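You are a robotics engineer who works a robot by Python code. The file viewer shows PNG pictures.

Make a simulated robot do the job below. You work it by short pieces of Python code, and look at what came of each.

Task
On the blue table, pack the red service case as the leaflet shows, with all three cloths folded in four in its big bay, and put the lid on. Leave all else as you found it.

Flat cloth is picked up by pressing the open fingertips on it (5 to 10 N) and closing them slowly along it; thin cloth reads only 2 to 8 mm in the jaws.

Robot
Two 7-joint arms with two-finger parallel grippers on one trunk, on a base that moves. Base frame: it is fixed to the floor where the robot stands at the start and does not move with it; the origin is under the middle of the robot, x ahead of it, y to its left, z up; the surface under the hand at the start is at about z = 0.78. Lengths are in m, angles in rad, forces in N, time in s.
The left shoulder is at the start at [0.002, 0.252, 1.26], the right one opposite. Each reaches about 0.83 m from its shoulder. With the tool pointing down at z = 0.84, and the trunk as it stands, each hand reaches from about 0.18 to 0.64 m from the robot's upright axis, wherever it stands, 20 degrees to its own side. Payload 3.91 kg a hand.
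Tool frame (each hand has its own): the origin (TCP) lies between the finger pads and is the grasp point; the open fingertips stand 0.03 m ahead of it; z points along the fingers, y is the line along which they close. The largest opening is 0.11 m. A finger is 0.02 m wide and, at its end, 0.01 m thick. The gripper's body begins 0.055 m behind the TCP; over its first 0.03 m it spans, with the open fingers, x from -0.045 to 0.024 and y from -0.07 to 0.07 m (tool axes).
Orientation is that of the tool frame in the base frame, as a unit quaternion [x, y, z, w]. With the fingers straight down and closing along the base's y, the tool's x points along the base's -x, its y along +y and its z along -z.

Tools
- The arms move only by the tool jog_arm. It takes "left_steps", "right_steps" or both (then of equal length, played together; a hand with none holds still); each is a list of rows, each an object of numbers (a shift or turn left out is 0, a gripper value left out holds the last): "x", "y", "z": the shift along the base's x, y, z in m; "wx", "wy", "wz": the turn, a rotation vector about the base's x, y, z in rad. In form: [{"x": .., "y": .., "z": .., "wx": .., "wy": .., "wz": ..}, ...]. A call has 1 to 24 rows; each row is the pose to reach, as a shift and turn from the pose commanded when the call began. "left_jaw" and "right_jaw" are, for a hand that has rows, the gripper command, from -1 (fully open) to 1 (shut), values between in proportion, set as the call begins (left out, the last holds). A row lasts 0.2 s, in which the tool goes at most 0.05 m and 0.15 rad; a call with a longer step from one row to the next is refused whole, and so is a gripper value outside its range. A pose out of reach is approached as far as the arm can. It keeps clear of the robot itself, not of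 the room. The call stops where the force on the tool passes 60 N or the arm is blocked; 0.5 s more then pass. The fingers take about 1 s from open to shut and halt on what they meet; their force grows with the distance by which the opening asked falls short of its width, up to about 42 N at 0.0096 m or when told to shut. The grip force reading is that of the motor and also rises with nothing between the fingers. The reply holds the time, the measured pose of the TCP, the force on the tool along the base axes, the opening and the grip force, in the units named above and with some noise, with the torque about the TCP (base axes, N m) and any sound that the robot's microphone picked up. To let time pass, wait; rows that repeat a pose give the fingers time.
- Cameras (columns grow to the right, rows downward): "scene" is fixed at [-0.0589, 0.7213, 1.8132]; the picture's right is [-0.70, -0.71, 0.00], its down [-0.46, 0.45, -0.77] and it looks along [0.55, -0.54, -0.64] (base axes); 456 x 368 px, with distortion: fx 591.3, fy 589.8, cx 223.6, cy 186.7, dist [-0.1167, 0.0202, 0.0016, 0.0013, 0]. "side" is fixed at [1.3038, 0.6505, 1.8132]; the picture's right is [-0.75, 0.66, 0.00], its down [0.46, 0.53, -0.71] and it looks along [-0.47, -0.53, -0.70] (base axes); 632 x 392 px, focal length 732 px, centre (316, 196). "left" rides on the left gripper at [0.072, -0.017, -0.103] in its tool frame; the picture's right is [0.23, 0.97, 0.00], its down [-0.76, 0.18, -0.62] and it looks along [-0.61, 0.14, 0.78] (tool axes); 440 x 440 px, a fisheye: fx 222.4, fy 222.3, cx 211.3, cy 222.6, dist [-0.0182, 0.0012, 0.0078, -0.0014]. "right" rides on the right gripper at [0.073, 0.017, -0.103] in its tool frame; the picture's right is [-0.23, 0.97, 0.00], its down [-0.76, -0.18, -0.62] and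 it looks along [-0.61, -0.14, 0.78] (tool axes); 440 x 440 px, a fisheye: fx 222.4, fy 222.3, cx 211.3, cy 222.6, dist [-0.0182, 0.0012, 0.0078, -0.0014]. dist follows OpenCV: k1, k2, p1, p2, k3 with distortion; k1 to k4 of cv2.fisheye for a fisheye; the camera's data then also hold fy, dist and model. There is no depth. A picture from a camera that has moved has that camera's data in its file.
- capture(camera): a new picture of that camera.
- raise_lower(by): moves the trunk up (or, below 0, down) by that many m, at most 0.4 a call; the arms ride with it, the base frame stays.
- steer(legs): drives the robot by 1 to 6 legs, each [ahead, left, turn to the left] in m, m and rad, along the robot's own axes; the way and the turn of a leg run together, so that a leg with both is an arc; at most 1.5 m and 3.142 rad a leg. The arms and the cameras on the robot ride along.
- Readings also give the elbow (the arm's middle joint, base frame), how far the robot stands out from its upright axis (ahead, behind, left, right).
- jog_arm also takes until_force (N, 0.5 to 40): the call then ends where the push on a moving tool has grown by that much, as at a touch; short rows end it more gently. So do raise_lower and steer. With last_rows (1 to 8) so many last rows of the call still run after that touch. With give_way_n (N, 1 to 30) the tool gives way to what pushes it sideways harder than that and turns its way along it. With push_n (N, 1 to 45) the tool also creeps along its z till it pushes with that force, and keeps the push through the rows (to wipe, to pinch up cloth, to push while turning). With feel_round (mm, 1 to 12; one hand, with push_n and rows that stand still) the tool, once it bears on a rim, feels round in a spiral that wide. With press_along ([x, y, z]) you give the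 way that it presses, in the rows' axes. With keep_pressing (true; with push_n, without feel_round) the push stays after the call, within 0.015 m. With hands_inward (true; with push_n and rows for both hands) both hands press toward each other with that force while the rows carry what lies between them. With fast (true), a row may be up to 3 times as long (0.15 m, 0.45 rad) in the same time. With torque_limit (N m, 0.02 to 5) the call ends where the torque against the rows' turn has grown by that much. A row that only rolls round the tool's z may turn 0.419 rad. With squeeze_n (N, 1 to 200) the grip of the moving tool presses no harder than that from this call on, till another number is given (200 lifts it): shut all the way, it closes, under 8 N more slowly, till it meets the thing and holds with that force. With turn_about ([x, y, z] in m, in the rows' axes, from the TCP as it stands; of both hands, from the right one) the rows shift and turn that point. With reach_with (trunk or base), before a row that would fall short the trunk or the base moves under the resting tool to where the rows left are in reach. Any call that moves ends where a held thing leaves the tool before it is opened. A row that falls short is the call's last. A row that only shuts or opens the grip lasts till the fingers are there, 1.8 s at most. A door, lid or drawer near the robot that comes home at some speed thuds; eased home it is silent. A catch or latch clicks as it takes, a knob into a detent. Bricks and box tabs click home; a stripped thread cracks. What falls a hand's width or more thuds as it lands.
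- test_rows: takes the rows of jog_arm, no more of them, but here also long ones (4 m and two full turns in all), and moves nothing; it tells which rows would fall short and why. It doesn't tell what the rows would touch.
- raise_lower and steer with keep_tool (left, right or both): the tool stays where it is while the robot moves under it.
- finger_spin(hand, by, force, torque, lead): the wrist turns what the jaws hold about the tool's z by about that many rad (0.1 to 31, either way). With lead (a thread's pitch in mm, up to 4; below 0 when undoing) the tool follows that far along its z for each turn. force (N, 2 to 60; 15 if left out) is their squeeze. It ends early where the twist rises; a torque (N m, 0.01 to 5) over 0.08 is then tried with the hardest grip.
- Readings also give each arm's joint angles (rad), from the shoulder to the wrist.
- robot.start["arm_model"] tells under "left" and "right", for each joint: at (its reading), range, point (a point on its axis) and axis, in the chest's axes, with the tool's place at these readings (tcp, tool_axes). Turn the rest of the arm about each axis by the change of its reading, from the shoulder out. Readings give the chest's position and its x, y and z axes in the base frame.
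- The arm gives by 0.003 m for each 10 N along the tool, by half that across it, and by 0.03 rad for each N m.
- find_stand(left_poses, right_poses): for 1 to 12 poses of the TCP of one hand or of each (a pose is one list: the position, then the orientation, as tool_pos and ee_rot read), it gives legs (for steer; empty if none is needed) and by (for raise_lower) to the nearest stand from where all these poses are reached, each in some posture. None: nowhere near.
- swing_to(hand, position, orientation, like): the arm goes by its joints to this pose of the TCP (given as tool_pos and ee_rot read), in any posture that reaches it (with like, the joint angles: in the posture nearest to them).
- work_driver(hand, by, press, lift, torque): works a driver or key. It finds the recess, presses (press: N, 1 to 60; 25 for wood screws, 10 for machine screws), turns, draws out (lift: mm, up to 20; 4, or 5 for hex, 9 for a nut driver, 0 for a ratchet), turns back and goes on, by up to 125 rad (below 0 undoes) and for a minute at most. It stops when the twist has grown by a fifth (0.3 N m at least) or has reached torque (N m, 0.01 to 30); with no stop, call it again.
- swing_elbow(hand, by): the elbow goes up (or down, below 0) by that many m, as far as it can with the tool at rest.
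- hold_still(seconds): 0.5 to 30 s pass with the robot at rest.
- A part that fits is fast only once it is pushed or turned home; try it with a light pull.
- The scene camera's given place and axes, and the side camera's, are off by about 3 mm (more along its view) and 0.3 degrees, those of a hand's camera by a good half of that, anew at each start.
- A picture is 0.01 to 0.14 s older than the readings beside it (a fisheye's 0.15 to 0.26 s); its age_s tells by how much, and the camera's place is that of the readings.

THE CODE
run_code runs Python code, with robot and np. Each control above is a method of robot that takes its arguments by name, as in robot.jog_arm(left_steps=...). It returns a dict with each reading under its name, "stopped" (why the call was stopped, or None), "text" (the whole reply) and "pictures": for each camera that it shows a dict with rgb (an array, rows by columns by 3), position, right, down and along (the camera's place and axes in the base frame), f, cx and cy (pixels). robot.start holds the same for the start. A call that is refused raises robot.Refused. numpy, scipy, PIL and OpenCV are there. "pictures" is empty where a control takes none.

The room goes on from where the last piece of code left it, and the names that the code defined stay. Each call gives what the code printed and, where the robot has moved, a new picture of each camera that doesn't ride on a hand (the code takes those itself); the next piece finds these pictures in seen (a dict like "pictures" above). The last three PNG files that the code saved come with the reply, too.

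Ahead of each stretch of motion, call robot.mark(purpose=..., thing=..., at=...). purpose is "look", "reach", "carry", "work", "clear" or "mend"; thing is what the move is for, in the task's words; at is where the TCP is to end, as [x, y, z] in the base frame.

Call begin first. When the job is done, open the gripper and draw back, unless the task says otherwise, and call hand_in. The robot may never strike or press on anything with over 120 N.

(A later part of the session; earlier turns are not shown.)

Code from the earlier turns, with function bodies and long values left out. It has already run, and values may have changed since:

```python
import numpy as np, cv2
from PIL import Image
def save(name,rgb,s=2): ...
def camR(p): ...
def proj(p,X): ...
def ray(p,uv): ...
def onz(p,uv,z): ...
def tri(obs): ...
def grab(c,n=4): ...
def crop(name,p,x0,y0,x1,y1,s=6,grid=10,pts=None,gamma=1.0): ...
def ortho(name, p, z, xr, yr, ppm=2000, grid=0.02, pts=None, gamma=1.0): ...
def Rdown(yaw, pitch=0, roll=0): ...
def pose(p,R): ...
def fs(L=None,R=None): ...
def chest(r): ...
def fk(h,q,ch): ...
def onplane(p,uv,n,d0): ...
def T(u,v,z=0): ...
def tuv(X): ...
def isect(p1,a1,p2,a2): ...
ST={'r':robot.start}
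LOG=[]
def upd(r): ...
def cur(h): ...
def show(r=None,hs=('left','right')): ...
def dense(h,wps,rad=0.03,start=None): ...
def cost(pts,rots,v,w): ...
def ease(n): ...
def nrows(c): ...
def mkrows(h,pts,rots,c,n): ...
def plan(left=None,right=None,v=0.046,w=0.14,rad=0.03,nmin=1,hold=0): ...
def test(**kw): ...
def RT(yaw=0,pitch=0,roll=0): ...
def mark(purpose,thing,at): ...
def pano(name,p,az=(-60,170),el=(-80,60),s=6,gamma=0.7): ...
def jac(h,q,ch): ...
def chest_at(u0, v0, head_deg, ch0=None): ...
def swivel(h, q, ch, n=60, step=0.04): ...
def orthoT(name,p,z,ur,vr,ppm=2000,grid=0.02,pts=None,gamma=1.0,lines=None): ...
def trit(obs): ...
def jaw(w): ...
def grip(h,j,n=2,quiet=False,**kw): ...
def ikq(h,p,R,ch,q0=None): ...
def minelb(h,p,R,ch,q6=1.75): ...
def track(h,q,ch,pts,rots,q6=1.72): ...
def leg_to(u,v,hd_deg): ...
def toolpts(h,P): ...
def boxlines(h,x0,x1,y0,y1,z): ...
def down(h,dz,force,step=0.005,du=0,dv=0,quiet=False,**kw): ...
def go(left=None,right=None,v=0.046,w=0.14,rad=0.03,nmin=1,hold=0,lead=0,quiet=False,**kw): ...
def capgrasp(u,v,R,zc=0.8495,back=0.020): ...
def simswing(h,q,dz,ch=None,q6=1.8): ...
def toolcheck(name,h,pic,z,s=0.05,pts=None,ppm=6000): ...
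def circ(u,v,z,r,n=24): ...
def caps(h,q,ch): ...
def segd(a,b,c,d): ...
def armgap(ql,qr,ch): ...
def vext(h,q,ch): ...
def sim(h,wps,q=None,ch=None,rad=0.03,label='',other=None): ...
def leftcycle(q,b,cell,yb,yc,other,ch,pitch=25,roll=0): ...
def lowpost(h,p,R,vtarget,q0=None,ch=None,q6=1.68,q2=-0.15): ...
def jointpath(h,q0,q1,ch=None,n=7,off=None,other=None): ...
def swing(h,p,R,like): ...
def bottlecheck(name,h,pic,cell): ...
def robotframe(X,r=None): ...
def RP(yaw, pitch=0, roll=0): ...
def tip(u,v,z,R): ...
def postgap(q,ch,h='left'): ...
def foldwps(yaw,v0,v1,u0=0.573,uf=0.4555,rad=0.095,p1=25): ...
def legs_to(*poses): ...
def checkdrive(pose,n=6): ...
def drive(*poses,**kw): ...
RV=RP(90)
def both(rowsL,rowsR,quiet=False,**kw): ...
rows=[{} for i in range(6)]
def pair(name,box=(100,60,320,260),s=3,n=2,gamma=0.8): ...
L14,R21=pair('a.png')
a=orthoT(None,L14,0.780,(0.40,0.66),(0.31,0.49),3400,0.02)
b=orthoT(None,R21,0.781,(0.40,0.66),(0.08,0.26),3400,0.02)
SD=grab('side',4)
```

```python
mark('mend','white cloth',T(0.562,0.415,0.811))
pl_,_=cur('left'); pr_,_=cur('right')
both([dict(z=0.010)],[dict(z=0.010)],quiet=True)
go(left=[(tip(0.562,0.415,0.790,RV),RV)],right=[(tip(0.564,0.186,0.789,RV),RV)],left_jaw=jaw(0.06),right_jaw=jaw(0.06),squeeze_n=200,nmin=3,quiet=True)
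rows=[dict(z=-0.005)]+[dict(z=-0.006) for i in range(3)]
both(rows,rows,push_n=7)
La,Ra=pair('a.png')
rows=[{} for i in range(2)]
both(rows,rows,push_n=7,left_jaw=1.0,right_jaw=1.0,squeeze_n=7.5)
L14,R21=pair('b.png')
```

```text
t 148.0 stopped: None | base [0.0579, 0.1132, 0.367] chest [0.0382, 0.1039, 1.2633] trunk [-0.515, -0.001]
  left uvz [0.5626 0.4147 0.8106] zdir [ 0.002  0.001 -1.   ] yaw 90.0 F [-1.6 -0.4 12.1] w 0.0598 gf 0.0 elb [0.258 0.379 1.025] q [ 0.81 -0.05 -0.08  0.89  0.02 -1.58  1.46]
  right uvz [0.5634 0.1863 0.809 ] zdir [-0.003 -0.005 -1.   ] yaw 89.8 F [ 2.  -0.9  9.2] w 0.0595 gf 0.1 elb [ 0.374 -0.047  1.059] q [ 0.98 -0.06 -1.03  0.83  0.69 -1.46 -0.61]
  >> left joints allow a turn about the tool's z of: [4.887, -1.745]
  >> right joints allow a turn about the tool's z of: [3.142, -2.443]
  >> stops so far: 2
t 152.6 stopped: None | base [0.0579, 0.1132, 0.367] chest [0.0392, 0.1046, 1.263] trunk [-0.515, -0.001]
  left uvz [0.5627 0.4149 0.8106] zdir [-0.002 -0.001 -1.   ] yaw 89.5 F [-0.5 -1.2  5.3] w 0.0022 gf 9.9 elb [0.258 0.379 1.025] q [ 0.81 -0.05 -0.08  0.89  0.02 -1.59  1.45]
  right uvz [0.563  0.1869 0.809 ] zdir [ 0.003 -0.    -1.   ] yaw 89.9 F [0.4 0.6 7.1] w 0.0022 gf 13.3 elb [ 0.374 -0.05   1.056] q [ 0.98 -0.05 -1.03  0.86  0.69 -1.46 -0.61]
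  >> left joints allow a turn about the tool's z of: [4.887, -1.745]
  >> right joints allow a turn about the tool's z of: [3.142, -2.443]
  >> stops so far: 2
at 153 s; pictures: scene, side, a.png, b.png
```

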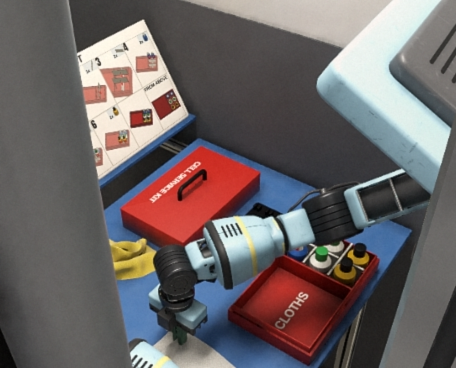

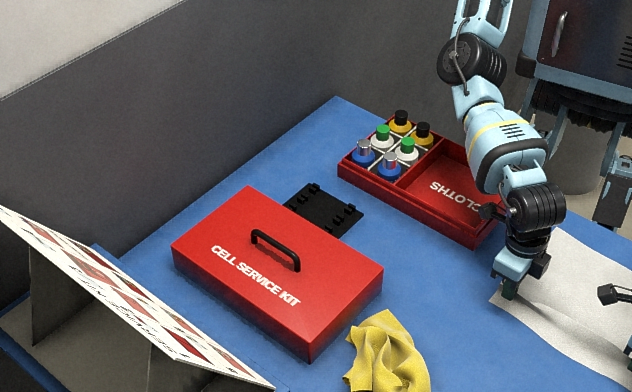

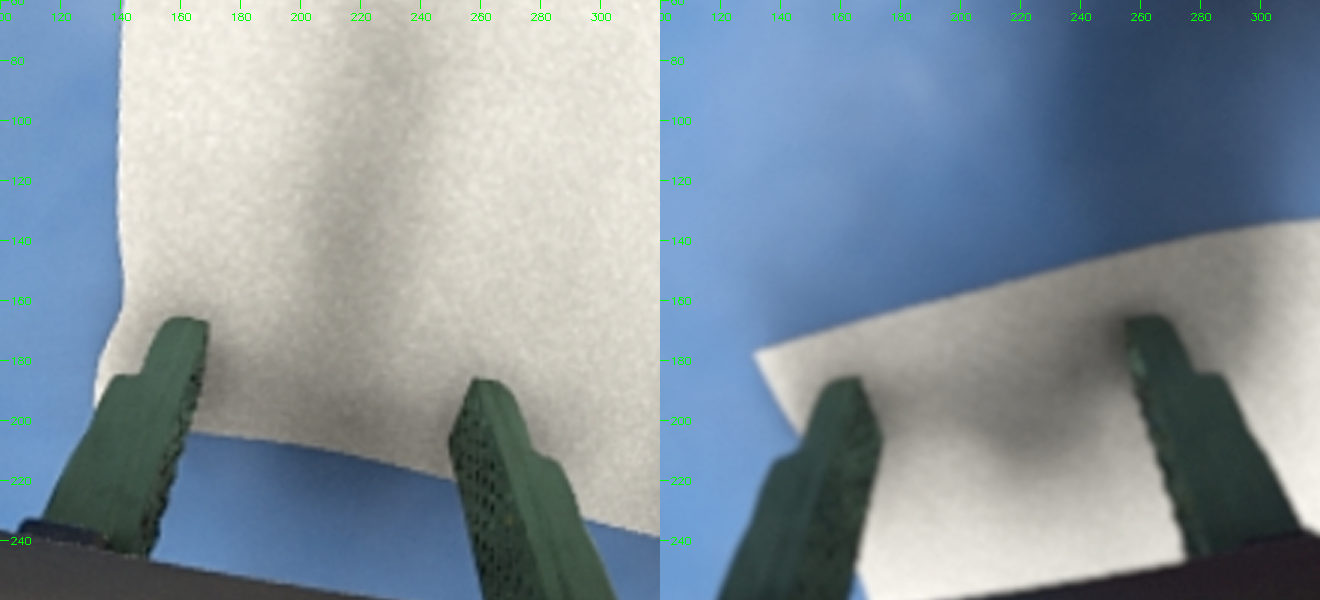

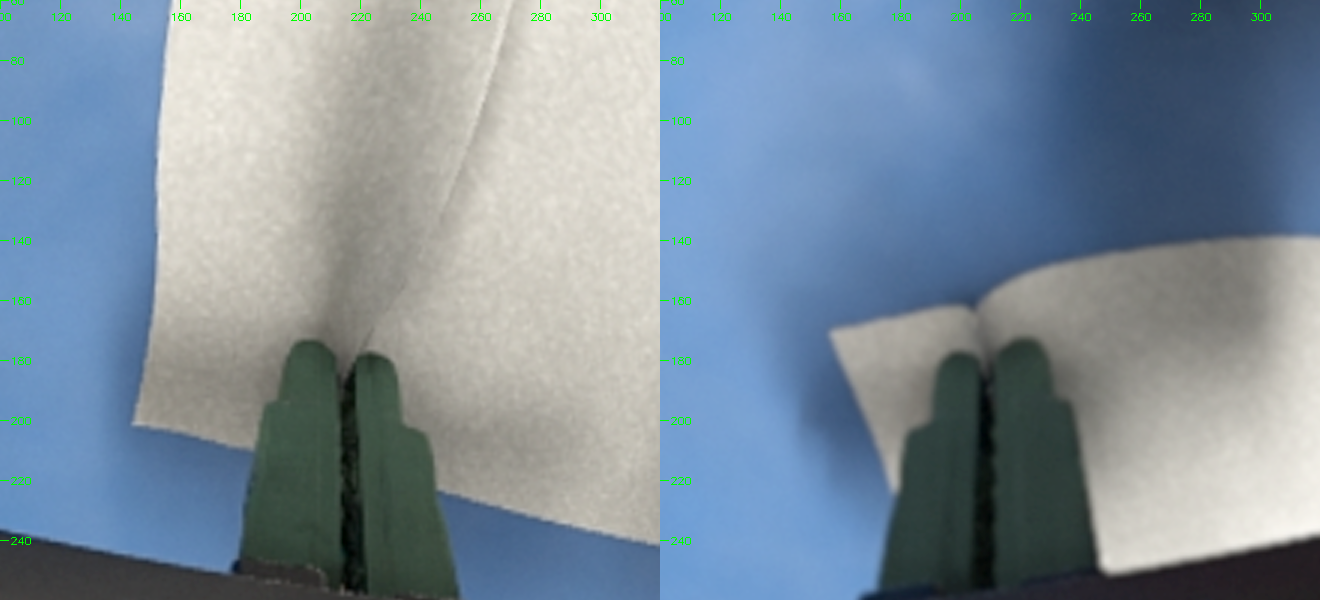

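```python
a=orthoT(None,L14,0.780,(0.30,0.66),(0.29,0.49),2600,0.02); b=orthoT(None,R21,0.781,(0.30,0.66),(0.08,0.28),2600,0.02)
Image.fromarray(np.hstack([a[:930,:518],b[:930,:518]])).save('a.png')
SD=grab('side',4); orthoT('b.png',SD,0.783,(0.28,0.66),(0.08,0.48),2400,0.02,gamma=1.3);
```

```text
at 153 s; pictures: a.png, b.png
```

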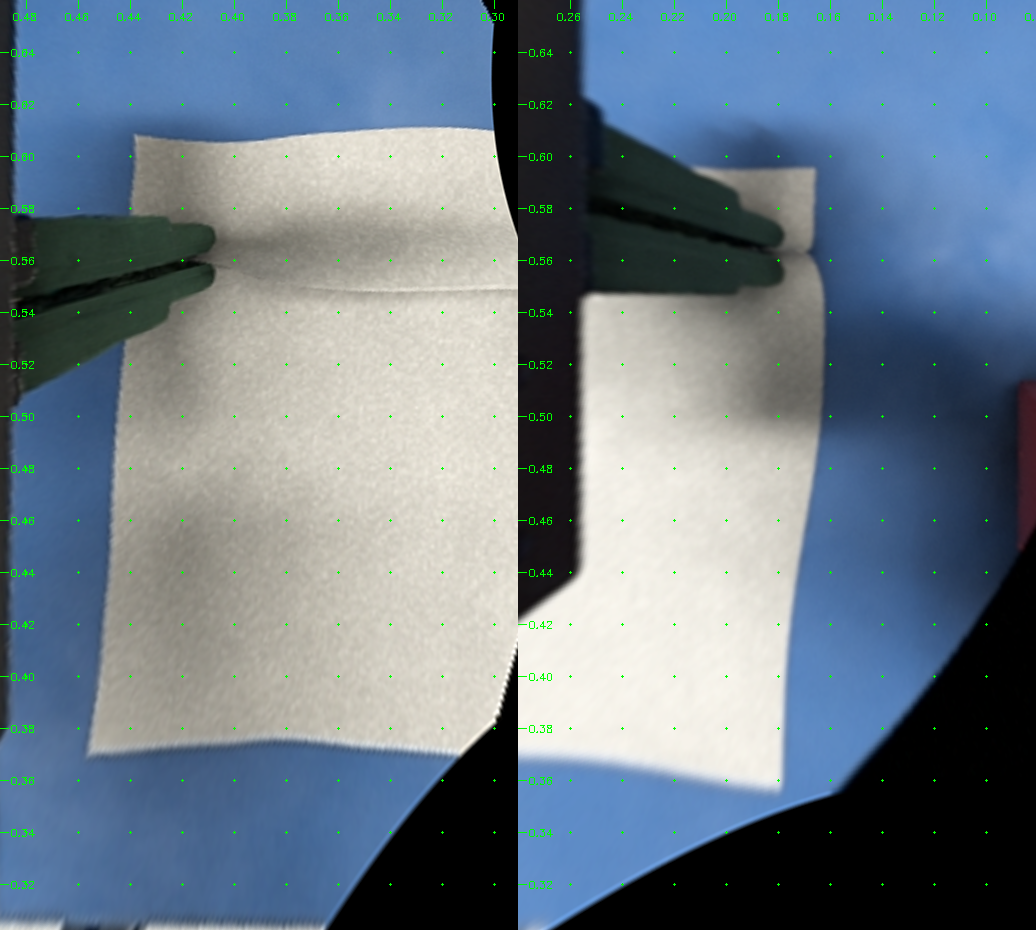

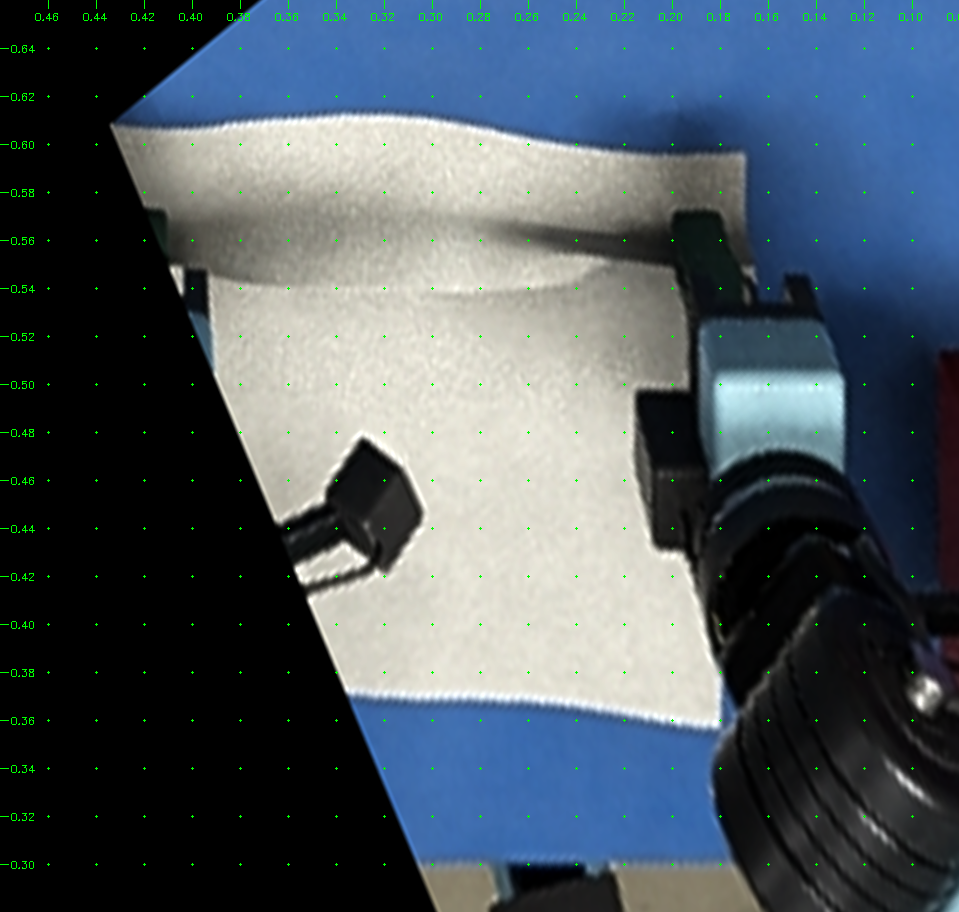

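```python
def tipof(h):
    p,R=cur(h); return tuv(p+R.apply([0,0,0.03]))
def two(u,z,pitch,vl,vr,dul=0.0,dzl=0.0,yl=90,yr=90):
    RL=RP(yl,pitch); RR=RP(yr,pitch)
    return (tip(u+dul,vl,z+dzl,RL),RL),(tip(u,vr,z,RR),RR)
def twopath(lst):
    a=[two(*x) for x in lst]; return [x[0] for x in a],[x[1] for x in a]
def sync(wl,wr,v=0.03,w=0.12,rad=0.02,nmin=1,hold=0,lead=0,dry=False,quiet=False,**kw):
    # both hands share one time law, so that they pass their way points together
    D={h:dense(h,wps,rad) for h,wps in(('left',wl),('right',wr))}
    n0=min(len(D['left'][0]),len(D['right'][0])); assert len(D['left'][0])==len(D['right'][0])
    cl=cost(*D['left'],v,w); cr=cost(*D['right'],v,w); c=np.r_[0,np.cumsum(np.maximum(np.diff(cl),np.diff(cr)))]
    n=max(nmin,nrows(c[-1])); pl={h+'_steps':[{} for i in range(lead)]+mkrows(h,*D[h],c,n) for h in D}
    for k in pl: pl[k]+=[dict(pl[k][-1]) for i in range(hold)]
    t=robot.test_rows(**pl)['text']; print(len(pl['left_steps']),'rows',t)
    if dry or not t.startswith('every'): return None
    r=upd(robot.jog_arm(**pl,**kw))
    if not quiet: show(r)
    return r
wl,wr=twopath([(0.562,0.80,3,0.415,0.186),(0.565,0.88,20,0.406,0.176),(0.585,1.0,35,0.395,0.164)])
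ql_=sim('left',wl); sim('right',wr,other=ql_)
mark('work','white cloth',wl[-1][0])
sync(wl,wr,v=0.025,lead=1,left_jaw=1.0,right_jaw=1.0,squeeze_n=200)
L15,R22=pair('a.png',box=(0,0,440,300),s=1.6)
SD=grab('side',4); crop('b.png',SD,432,130,632,392,4,20,gamma=1.2);
```

```text
left elb v[0.362,0.379] u[0.20,0.26] zmin 0.98 end [0.218 0.362 0.99 ] err 0.0000 mg j6 0.28 gap 0.063 vext[0.283,0.475] q [ 0.65 -0.07 -0.07  1.8   0.04 -1.73  1.47]
 right elb v[-0.136,-0.050] u[0.37,0.43] zmin 1.05 end [ 0.428 -0.136  1.116] err 0.0000 mg j6 0.24 gap 0.059 vext[-0.210,0.247] q [ 1.2   0.24 -1.24  1.73  0.5  -1.77 -0.16]
12 rows every row is in reach
t 156.1 stopped: None | base [0.0579, 0.1132, 0.367] chest [0.0402, 0.1052, 1.2632] trunk [-0.515, -0.001]
  left uvz [0.5669 0.3952 1.022 ] zdir [ 0.574  0.002 -0.819] yaw 90.3 F [ 0.1 -1.5 -0.2] w 0.0019 gf 41.7 elb [0.217 0.361 0.988] q [ 0.64 -0.08 -0.07  1.8   0.04 -1.72  1.47]
  right uvz [0.5684 0.163  1.021 ] zdir [ 0.572 -0.004 -0.82 ] yaw 89.9 F [-0.2  1.4 -0.2] w 0.0022 gf 13.4 elb [ 0.408 -0.125  1.081] q [ 1.08  0.2  -1.09  1.73  0.36 -1.83 -0.29]
  >> left joints allow a turn about the tool's z of: [5.585, -0.524]
  >> right joints allow a turn about the tool's z of: [2.269, -3.491]
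  >> stops so far: 2
at 157 s; pictures: scene, side, a.png, b.png
```

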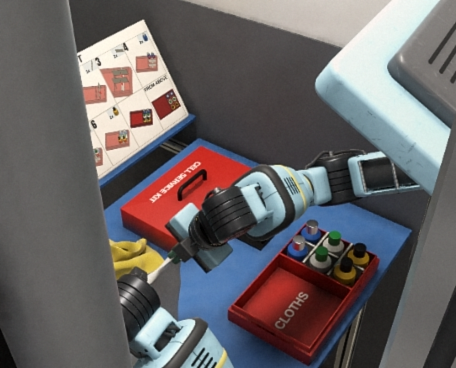

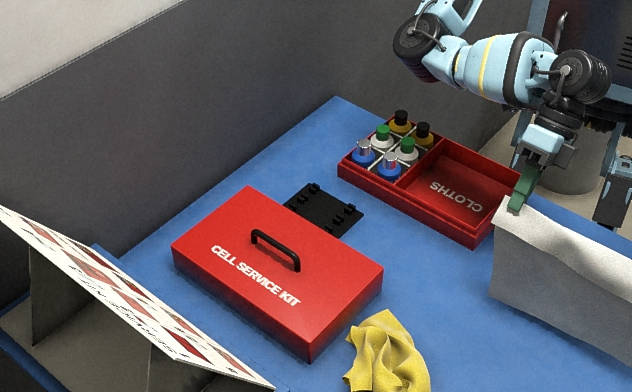

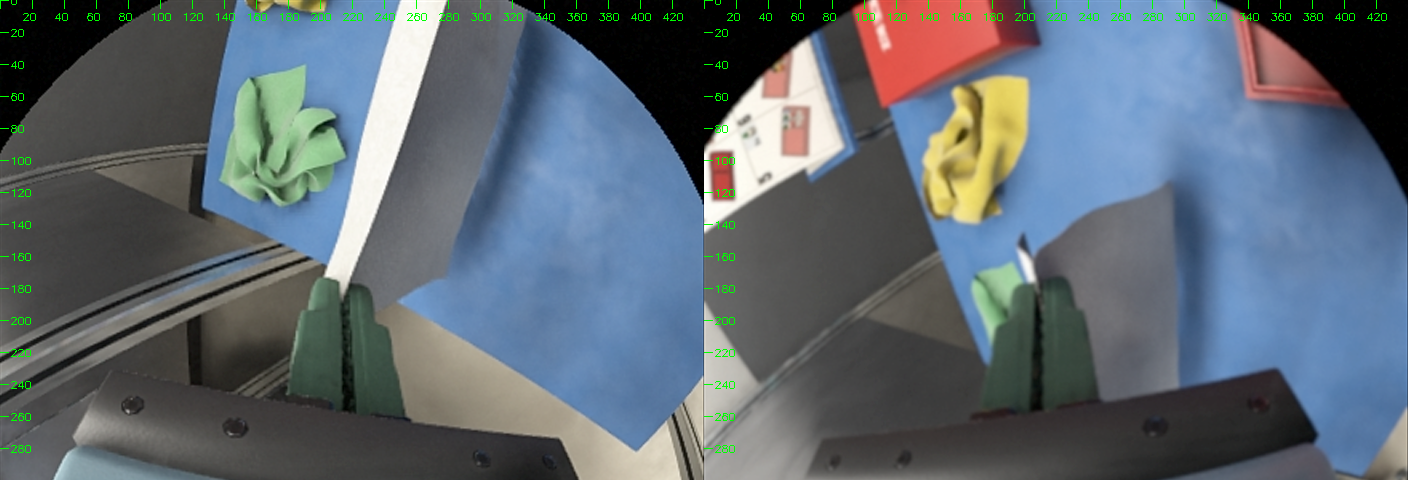

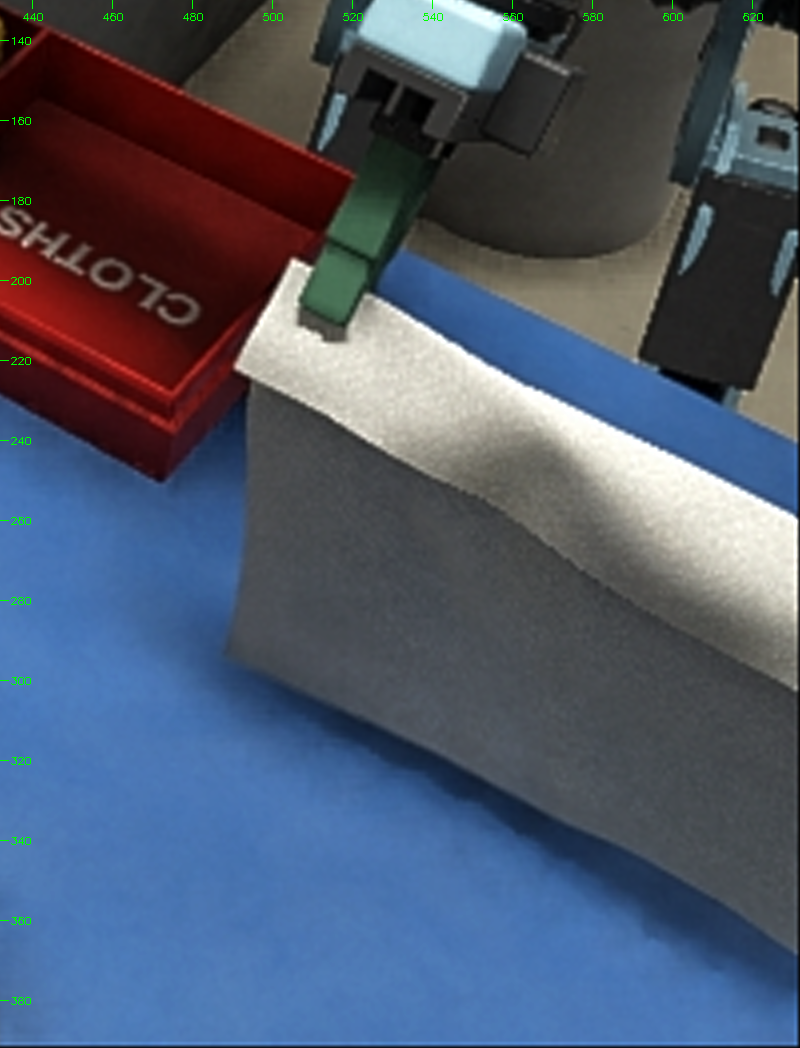

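```python
print('bottom right',trit([(R22,(292.5,115)),(SD,(488.5,294))]))
print('lip right',trit([(R22,(200,146)),(SD,(491,221.5))]))
print(tipof('left'),tipof('right'))
for z in (0.79,0.80,0.81): print(z,tuv(onz(L15,[(279,173)],z)))
crop('a.png',L15,150,0,350,220,4,20);
```

```text
bottom right (array([0.5885, 0.1649, 0.7899]), [array([0., 0.]), array([-0., -0.])])
lip right (array([0.6058, 0.1434, 0.9748]), [array([0.6, 1.1]), array([-0.6, -0.1])])
[0.5842 0.3953 0.9974] [0.5856 0.1629 0.9964]
0.79 [[0.5849 0.4395 0.79  ]]
0.8 [[0.5829 0.436  0.8   ]]
0.81 [[0.581  0.4324 0.81  ]]
at 157 s; pictures: a.png
```

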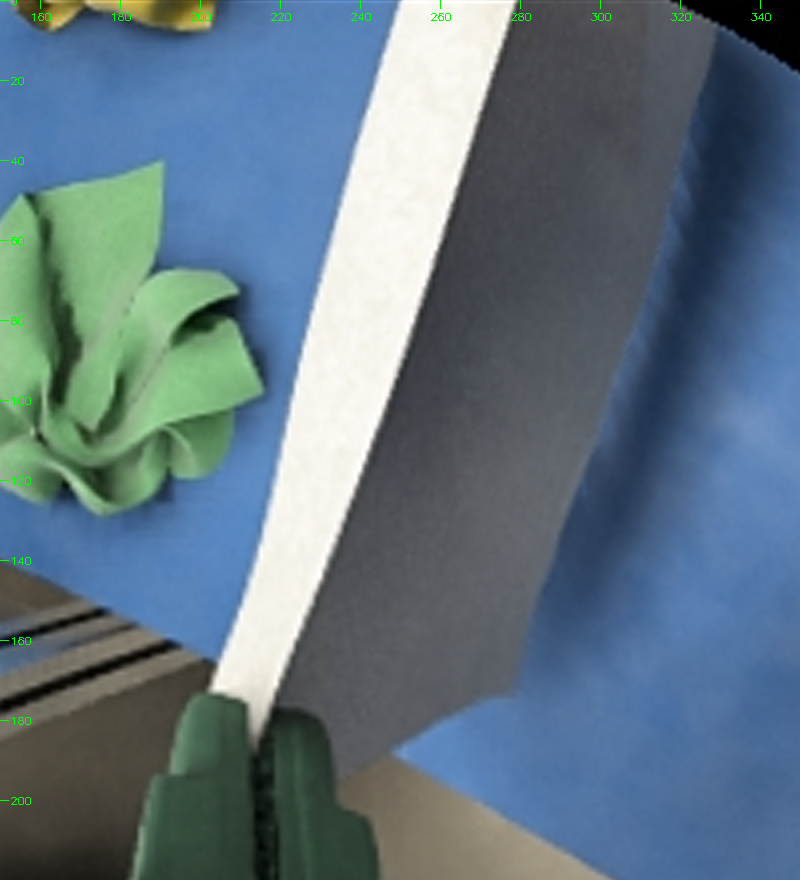

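```python
wl,wr=twopath([(0.575,0.986,35,0.395,0.164,0,-0.013),(0.513,0.932,35,0.395,0.164,0,-0.013),(0.448,0.860,35,0.395,0.164,0,-0.012)])
ql_=sim('left',wl); sim('right',wr,other=ql_); print(postgap(ql_,chest(ST['r'])))
sync(wl,wr,v=0.018)
L16,R23=pair('a.png',box=(0,0,440,300),s=1.6)
SD=grab('side',4)
a=orthoT(None,L16,0.780,(0.40,0.66),(0.27,0.47),2600,0.02); b=orthoT(None,R23,0.781,(0.40,0.66),(0.08,0.28),2600,0.02)
Image.fromarray(np.hstack([a[:670,:518],b[:670,:518]])).save('c.png')
orthoT('b.png',SD,0.783,(0.28,0.66),(0.08,0.48),2400,0.02,gamma=1.3);
```

```text
left elb v[0.345,0.361] u[0.03,0.22] zmin 0.93 end [0.035 0.345 0.927] err 0.0000 mg j6 0.28 gap 0.076 vext[0.280,0.455] q [ 0.06 -0.01 -0.04  2.06  0.09 -1.4   1.41]
 right elb v[-0.143,-0.130] u[0.39,0.43] zmin 1.05 end [ 0.385 -0.138  1.048] err 0.0001 mg j6 0.20 gap 0.076 vext[-0.210,0.224] q [ 0.99  0.23 -1.59  1.88  0.27 -1.76  0.21]
0.08720384142489432
14 rows every row is in reach
t 161.3 stopped: None | base [0.0579, 0.1132, 0.367] chest [0.04, 0.1051, 1.2632] trunk [-0.515, -0.001]
  left uvz [0.4314 0.3948 0.8716] zdir [ 0.574 -0.004 -0.819] yaw 90.1 F [ 0.3 -1.1  0.2] w 0.0019 gf 42.5 elb [0.035 0.346 0.927] q [ 0.06 -0.01 -0.04  2.06  0.09 -1.4   1.41]
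  right uvz [0.4307 0.1637 0.8852] zdir [ 0.573 -0.006 -0.819] yaw 89.9 F [ 0.3  1.  -0.1] w 0.0022 gf 14.0 elb [ 0.34  -0.14   1.003] q [ 0.78  0.21 -1.38  1.88  0.08 -1.81 -0.01]
  >> left joints allow a turn about the tool's z of: [6.283, -0.175]
  >> right joints allow a turn about the tool's z of: [1.92, -4.014]
  >> stops so far: 2
at 161 s; pictures: scene, side, a.png, c.png, b.png
```

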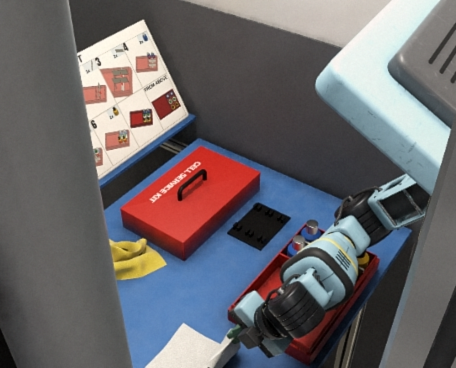

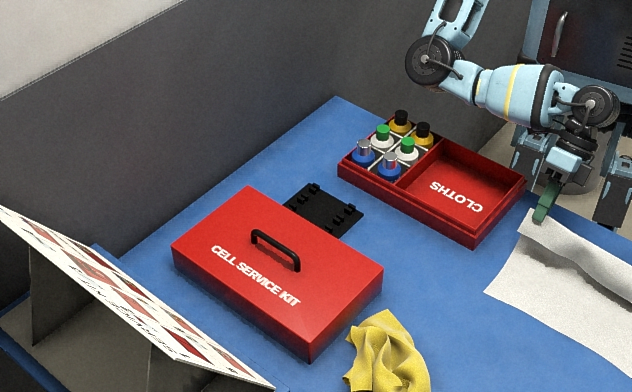

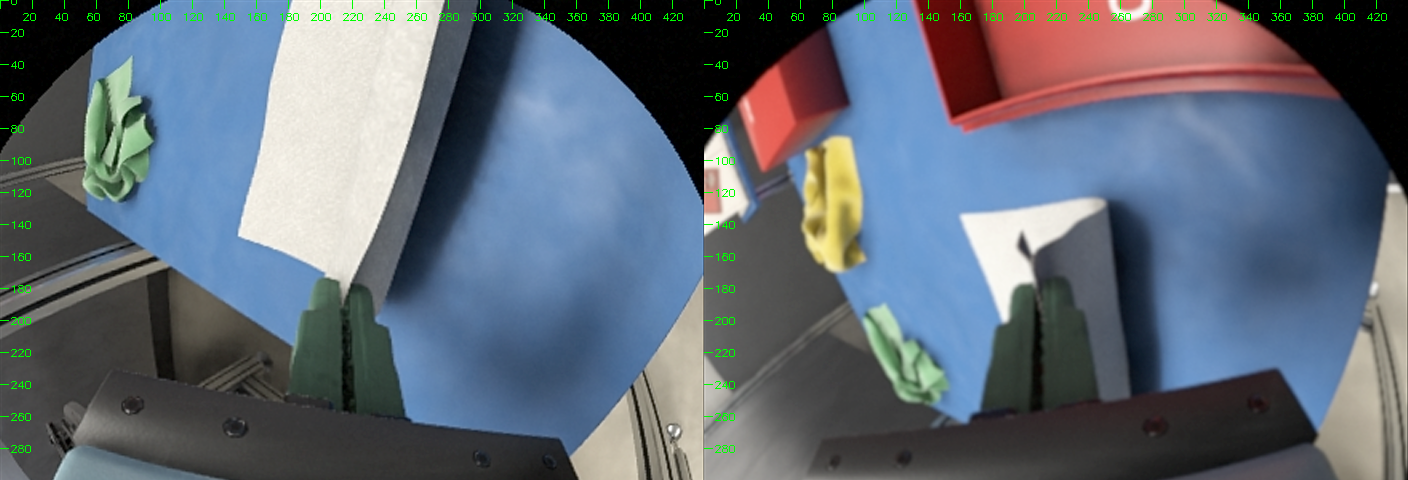

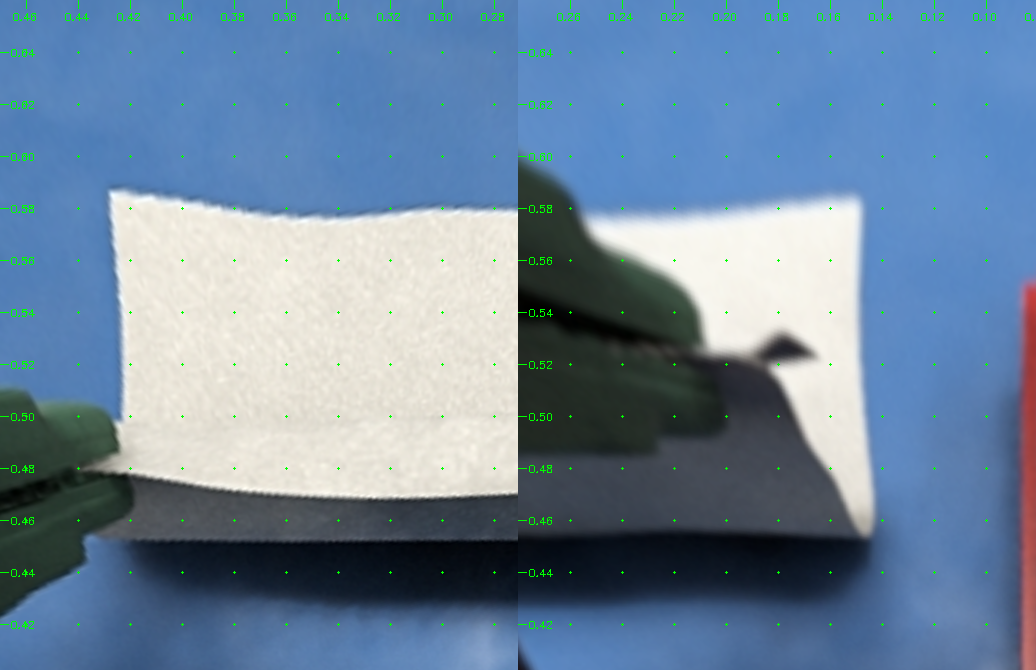

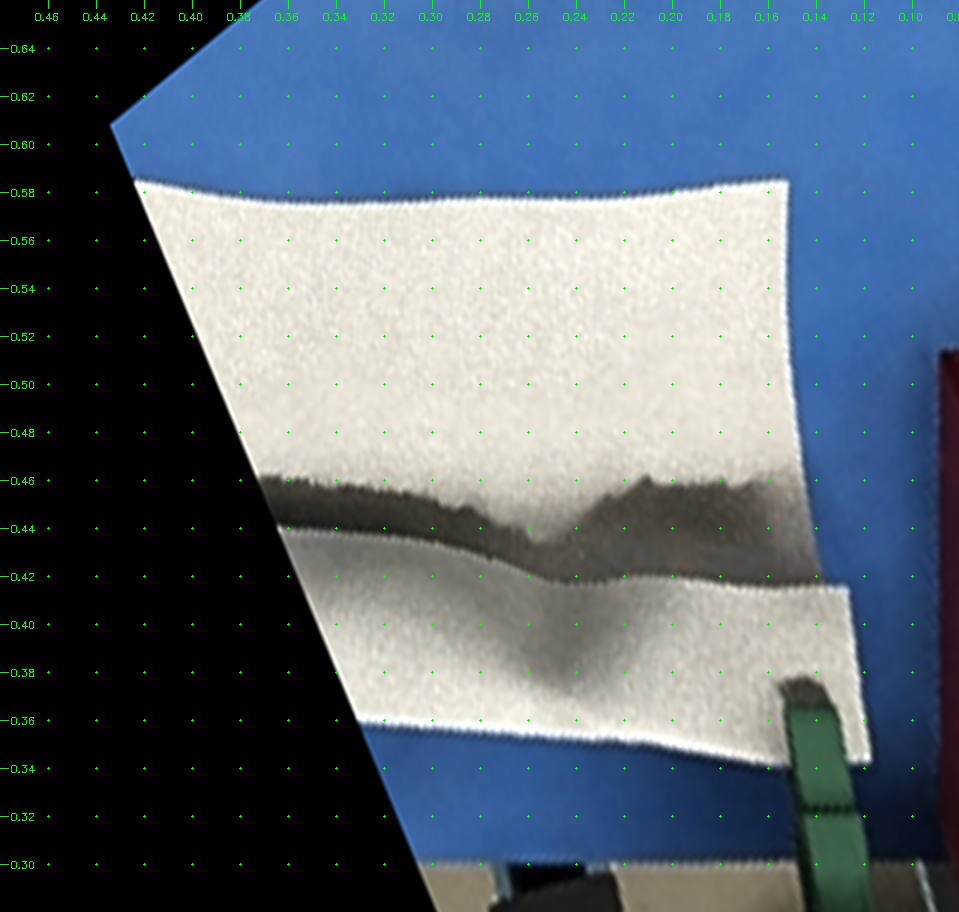

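```python
wl,wr=twopath([(0.50,0.848,37,0.399,0.168,-0.004,-0.004),(0.566,0.818,38,0.403,0.171,-0.007,0.008),(0.562,0.800,33,0.403,0.171,-0.010,0.003),(0.552,0.790,25,0.403,0.171,-0.011,0.0)])
ql_=sim('left',wl); sim('right',wr,other=ql_)
sync(wl,wr,v=0.014,rad=0.008)
def dual(name,ur,vl=(0.27,0.47),vr=(0.08,0.28),ppm=2600,z=0.783):
    l=grab('left',2); r=grab('right',2)
    a=orthoT(None,l,z-0.002,ur,vl,ppm,0.02); b=orthoT(None,r,z,ur,vr,ppm,0.02)
    Image.fromarray(np.hstack([a,b])).save(name); return l,r
L17,R24=dual('c.png',(0.40,0.66))
SD=grab('side',4); crop('b.png',SD,460,200,632,392,5,10,gamma=1.3);
```

```text
left elb v[0.346,0.359] u[0.03,0.15] zmin 0.93 end [0.145 0.359 0.95 ] err 0.0000 mg j2 0.36 gap 0.076 vext[0.281,0.463] q [ 0.4  -0.04 -0.06  1.51  0.04 -1.36  1.43]
 right elb v[-0.141,-0.123] u[0.35,0.39] zmin 1.01 end [ 0.389 -0.123  1.054] err 0.0001 mg j6 0.20 gap 0.077 vext[-0.210,0.231] q [ 1.01  0.19 -1.47  1.38  0.48 -1.37 -0.08]
13 rows every row is in reach
t 164.6 stopped: None | base [0.0579, 0.1132, 0.367] chest [0.0397, 0.1051, 1.2634] trunk [-0.515, -0.001]
  left uvz [0.5284 0.4035 0.8175] zdir [ 0.425  0.008 -0.905] yaw 90.3 F [ 0.2 -1.3  0. ] w 0.0019 gf 41.7 elb [0.145 0.355 0.95 ] q [ 0.4  -0.05 -0.05  1.51  0.02 -1.36  1.42]
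  right uvz [0.5394 0.171  0.8184] zdir [ 0.42   0.007 -0.907] yaw 89.9 F [-0.1  1.3 -0.1] w 0.0022 gf 14.0 elb [ 0.362 -0.122  1.025] q [ 0.87  0.16 -1.26  1.38  0.34 -1.42 -0.22]
  >> left joints allow a turn about the tool's z of: [6.109, -0.349]
  >> right joints allow a turn about the tool's z of: [2.443, -3.491]
  >> stops so far: 2
at 165 s; pictures: scene, side, c.png, b.png
```

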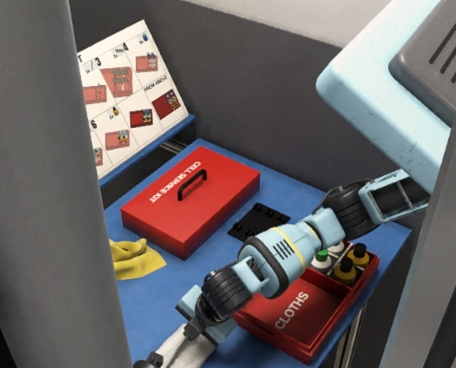

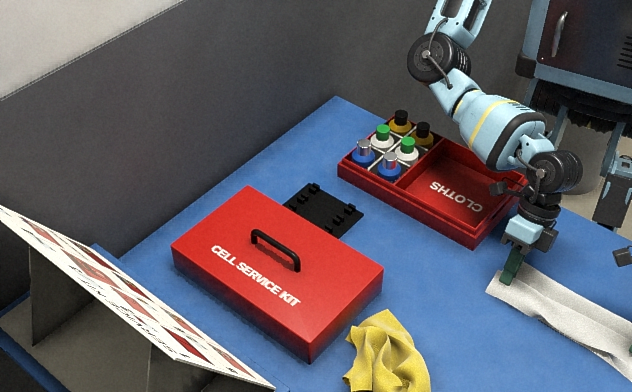

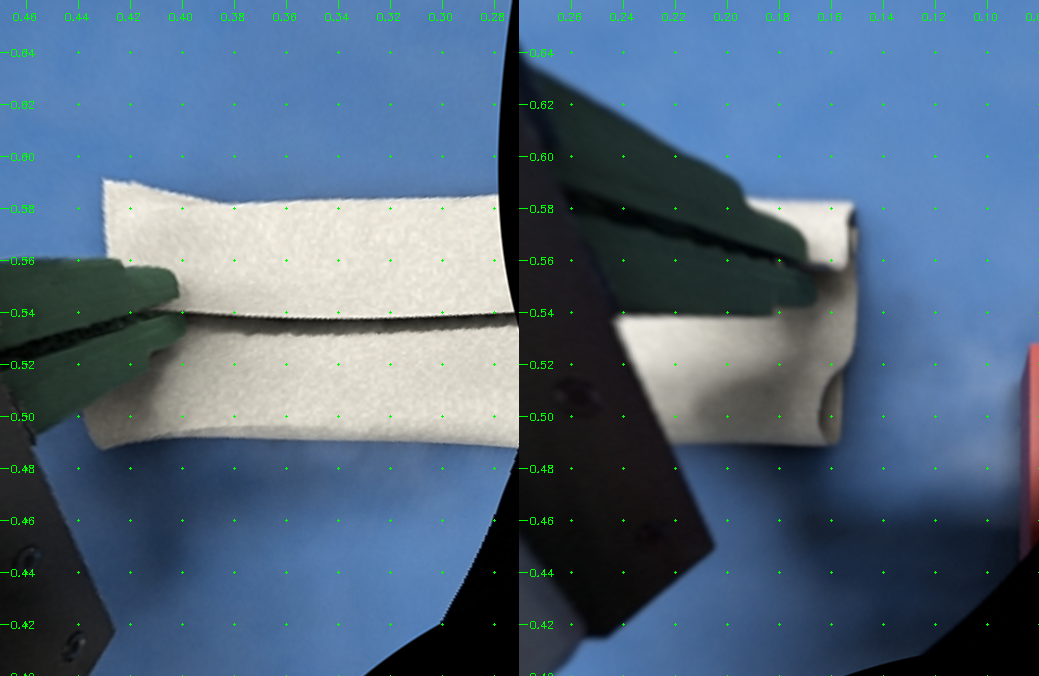

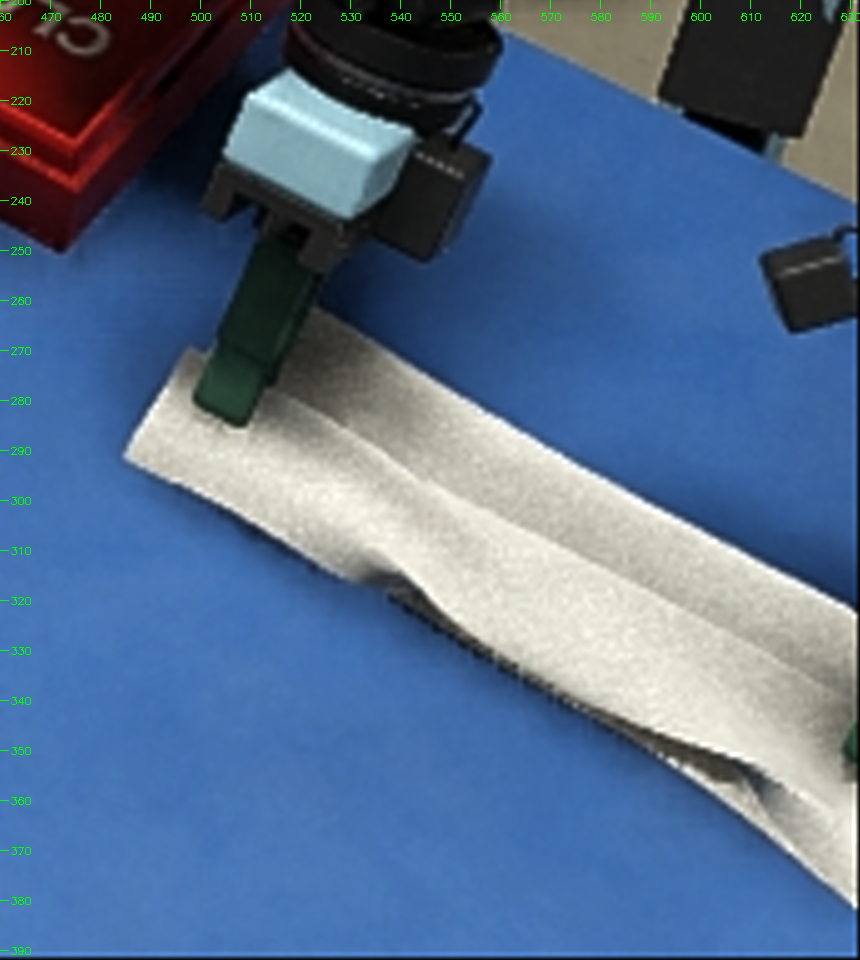

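```python
wl,wr=twopath([(0.537,0.791,15,0.403,0.171,-0.013,0.0)])
sync(wl,wr,v=0.008,quiet=True)
L18,R25=dual('a.png',(0.42,0.62))
mark('clear','white cloth',T(0.52,0.40,0.88))
wl,wr=twopath([(0.535,0.80,15,0.403,0.171,-0.013,0.0),(0.53,0.86,15,0.403,0.171,-0.013,0.0)])
sync(wl,wr,v=0.025,lead=2,left_jaw=jaw(0.05),right_jaw=jaw(0.05))
L19,R26=dual('c.png',(0.40,0.64),vl=(0.24,0.47),vr=(0.08,0.31))
SD=grab('side',4); crop('b.png',SD,460,200,632,392,5,10,gamma=1.3);
```

```text
2 rows every row is in reach
6 rows every row is in reach
t 172.6 stopped: None | base [0.0579, 0.1132, 0.367] chest [0.0397, 0.1051, 1.2632] trunk [-0.515, -0.001]
  left uvz [0.5088 0.403  0.8888] zdir [ 0.259  0.001 -0.966] yaw 89.7 F [ 0.1 -0.1 -0.2] w 0.0496 gf 0.1 elb [0.174 0.362 0.963] q [ 0.49 -0.05 -0.06  1.65  0.02 -1.77  1.44]
  right uvz [0.5221 0.1713 0.8882] zdir [ 0.256 -0.003 -0.967] yaw 90.3 F [-0.1  0.  -0.2] w 0.0505 gf 0.1 elb [ 0.381 -0.121  1.044] q [ 0.94  0.17 -1.15  1.52  0.56 -1.67 -0.27]
  >> left joints allow a turn about the tool's z of: [5.411, -0.524]
  >> right joints allow a turn about the tool's z of: [2.443, -3.142]
  >> stops so far: 2
at 173 s; pictures: scene, side, a.png, c.png, b.png
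```

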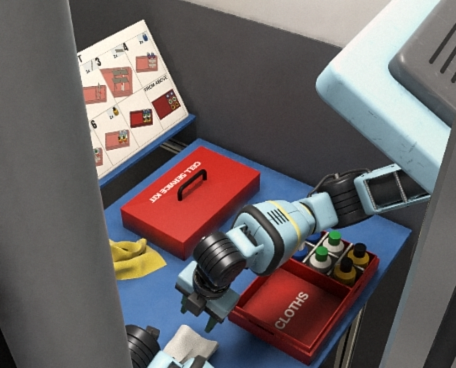

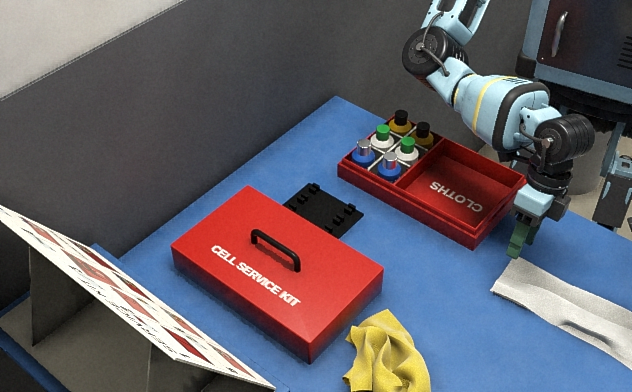

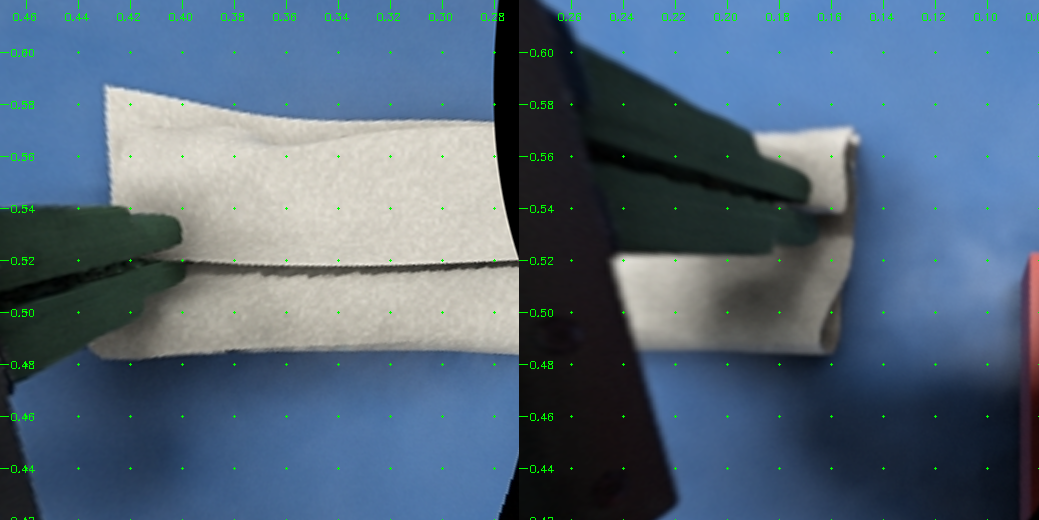

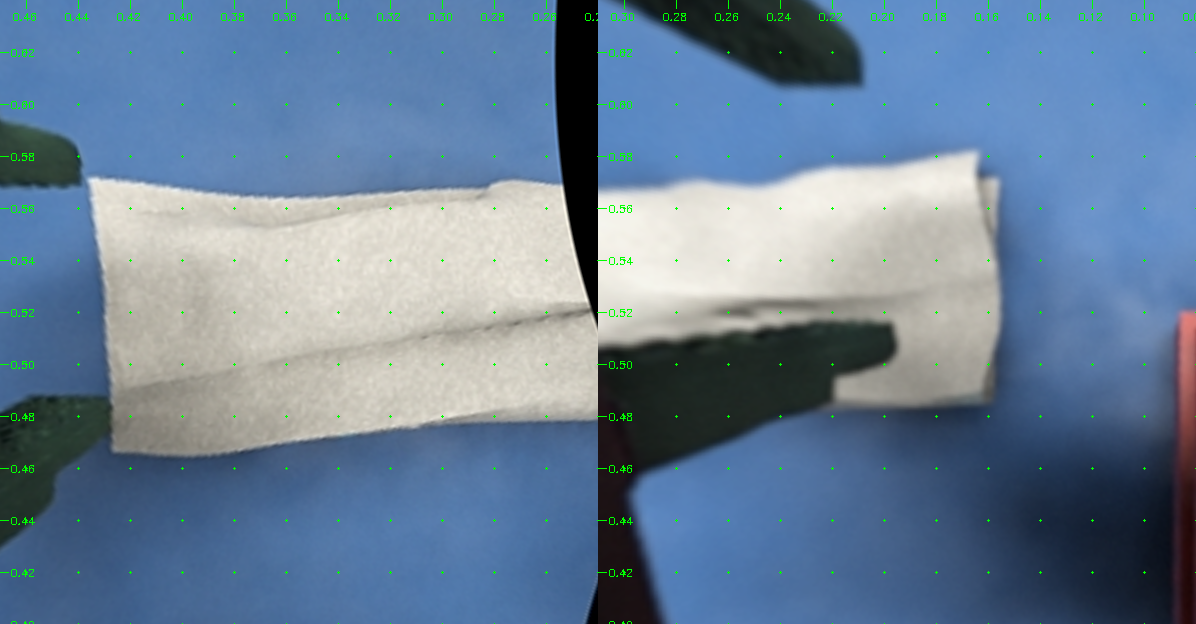

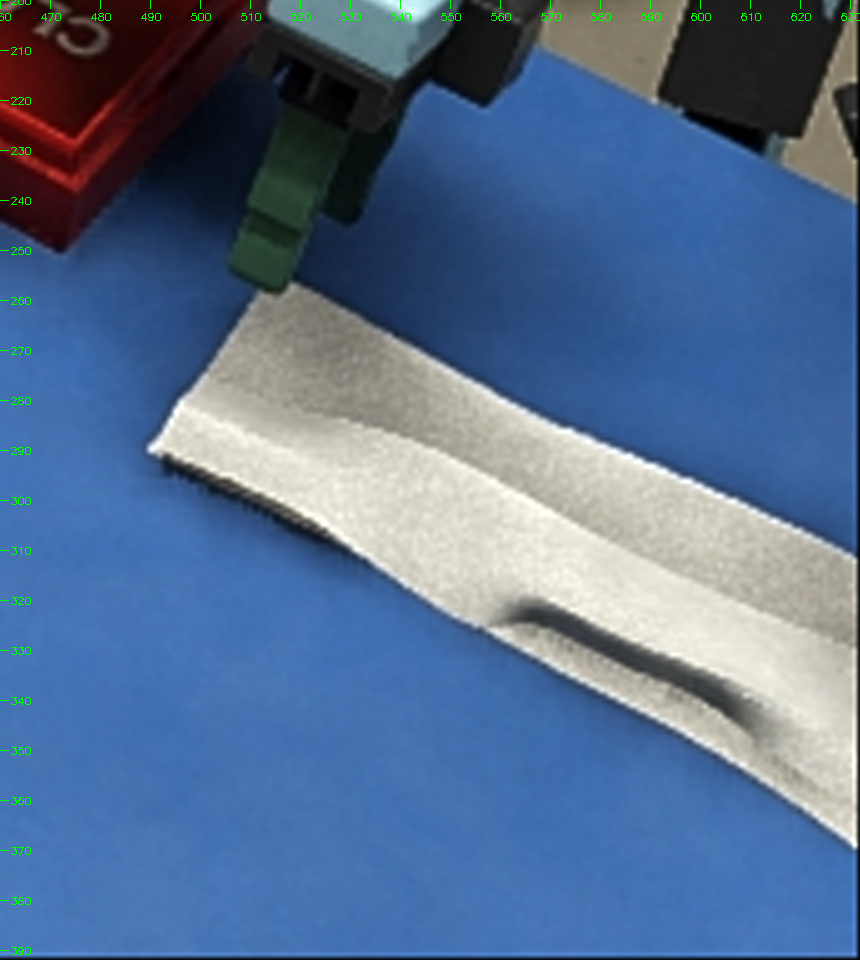

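```python
R26=grab('right',6); L19=grab('left',6); SD=grab('side',8); SC=grab('scene',8)
def enh(im,lo=120,hi=255): return np.clip((im.astype(float)-lo)*255/(hi-lo),0,255).astype(np.uint8)
Image.fromarray(enh(crop(None,R26,130,90,310,250,6,20),60)).save('a.png')
Image.fromarray(enh(crop(None,L19,110,0,340,210,5,20),90)).save('b.png')
Image.fromarray(enh(crop(None,SC,140,300,240,368,9,20),40)).save('c.png')
```

```text
at 173 s; pictures: a.png, b.png, c.png
```

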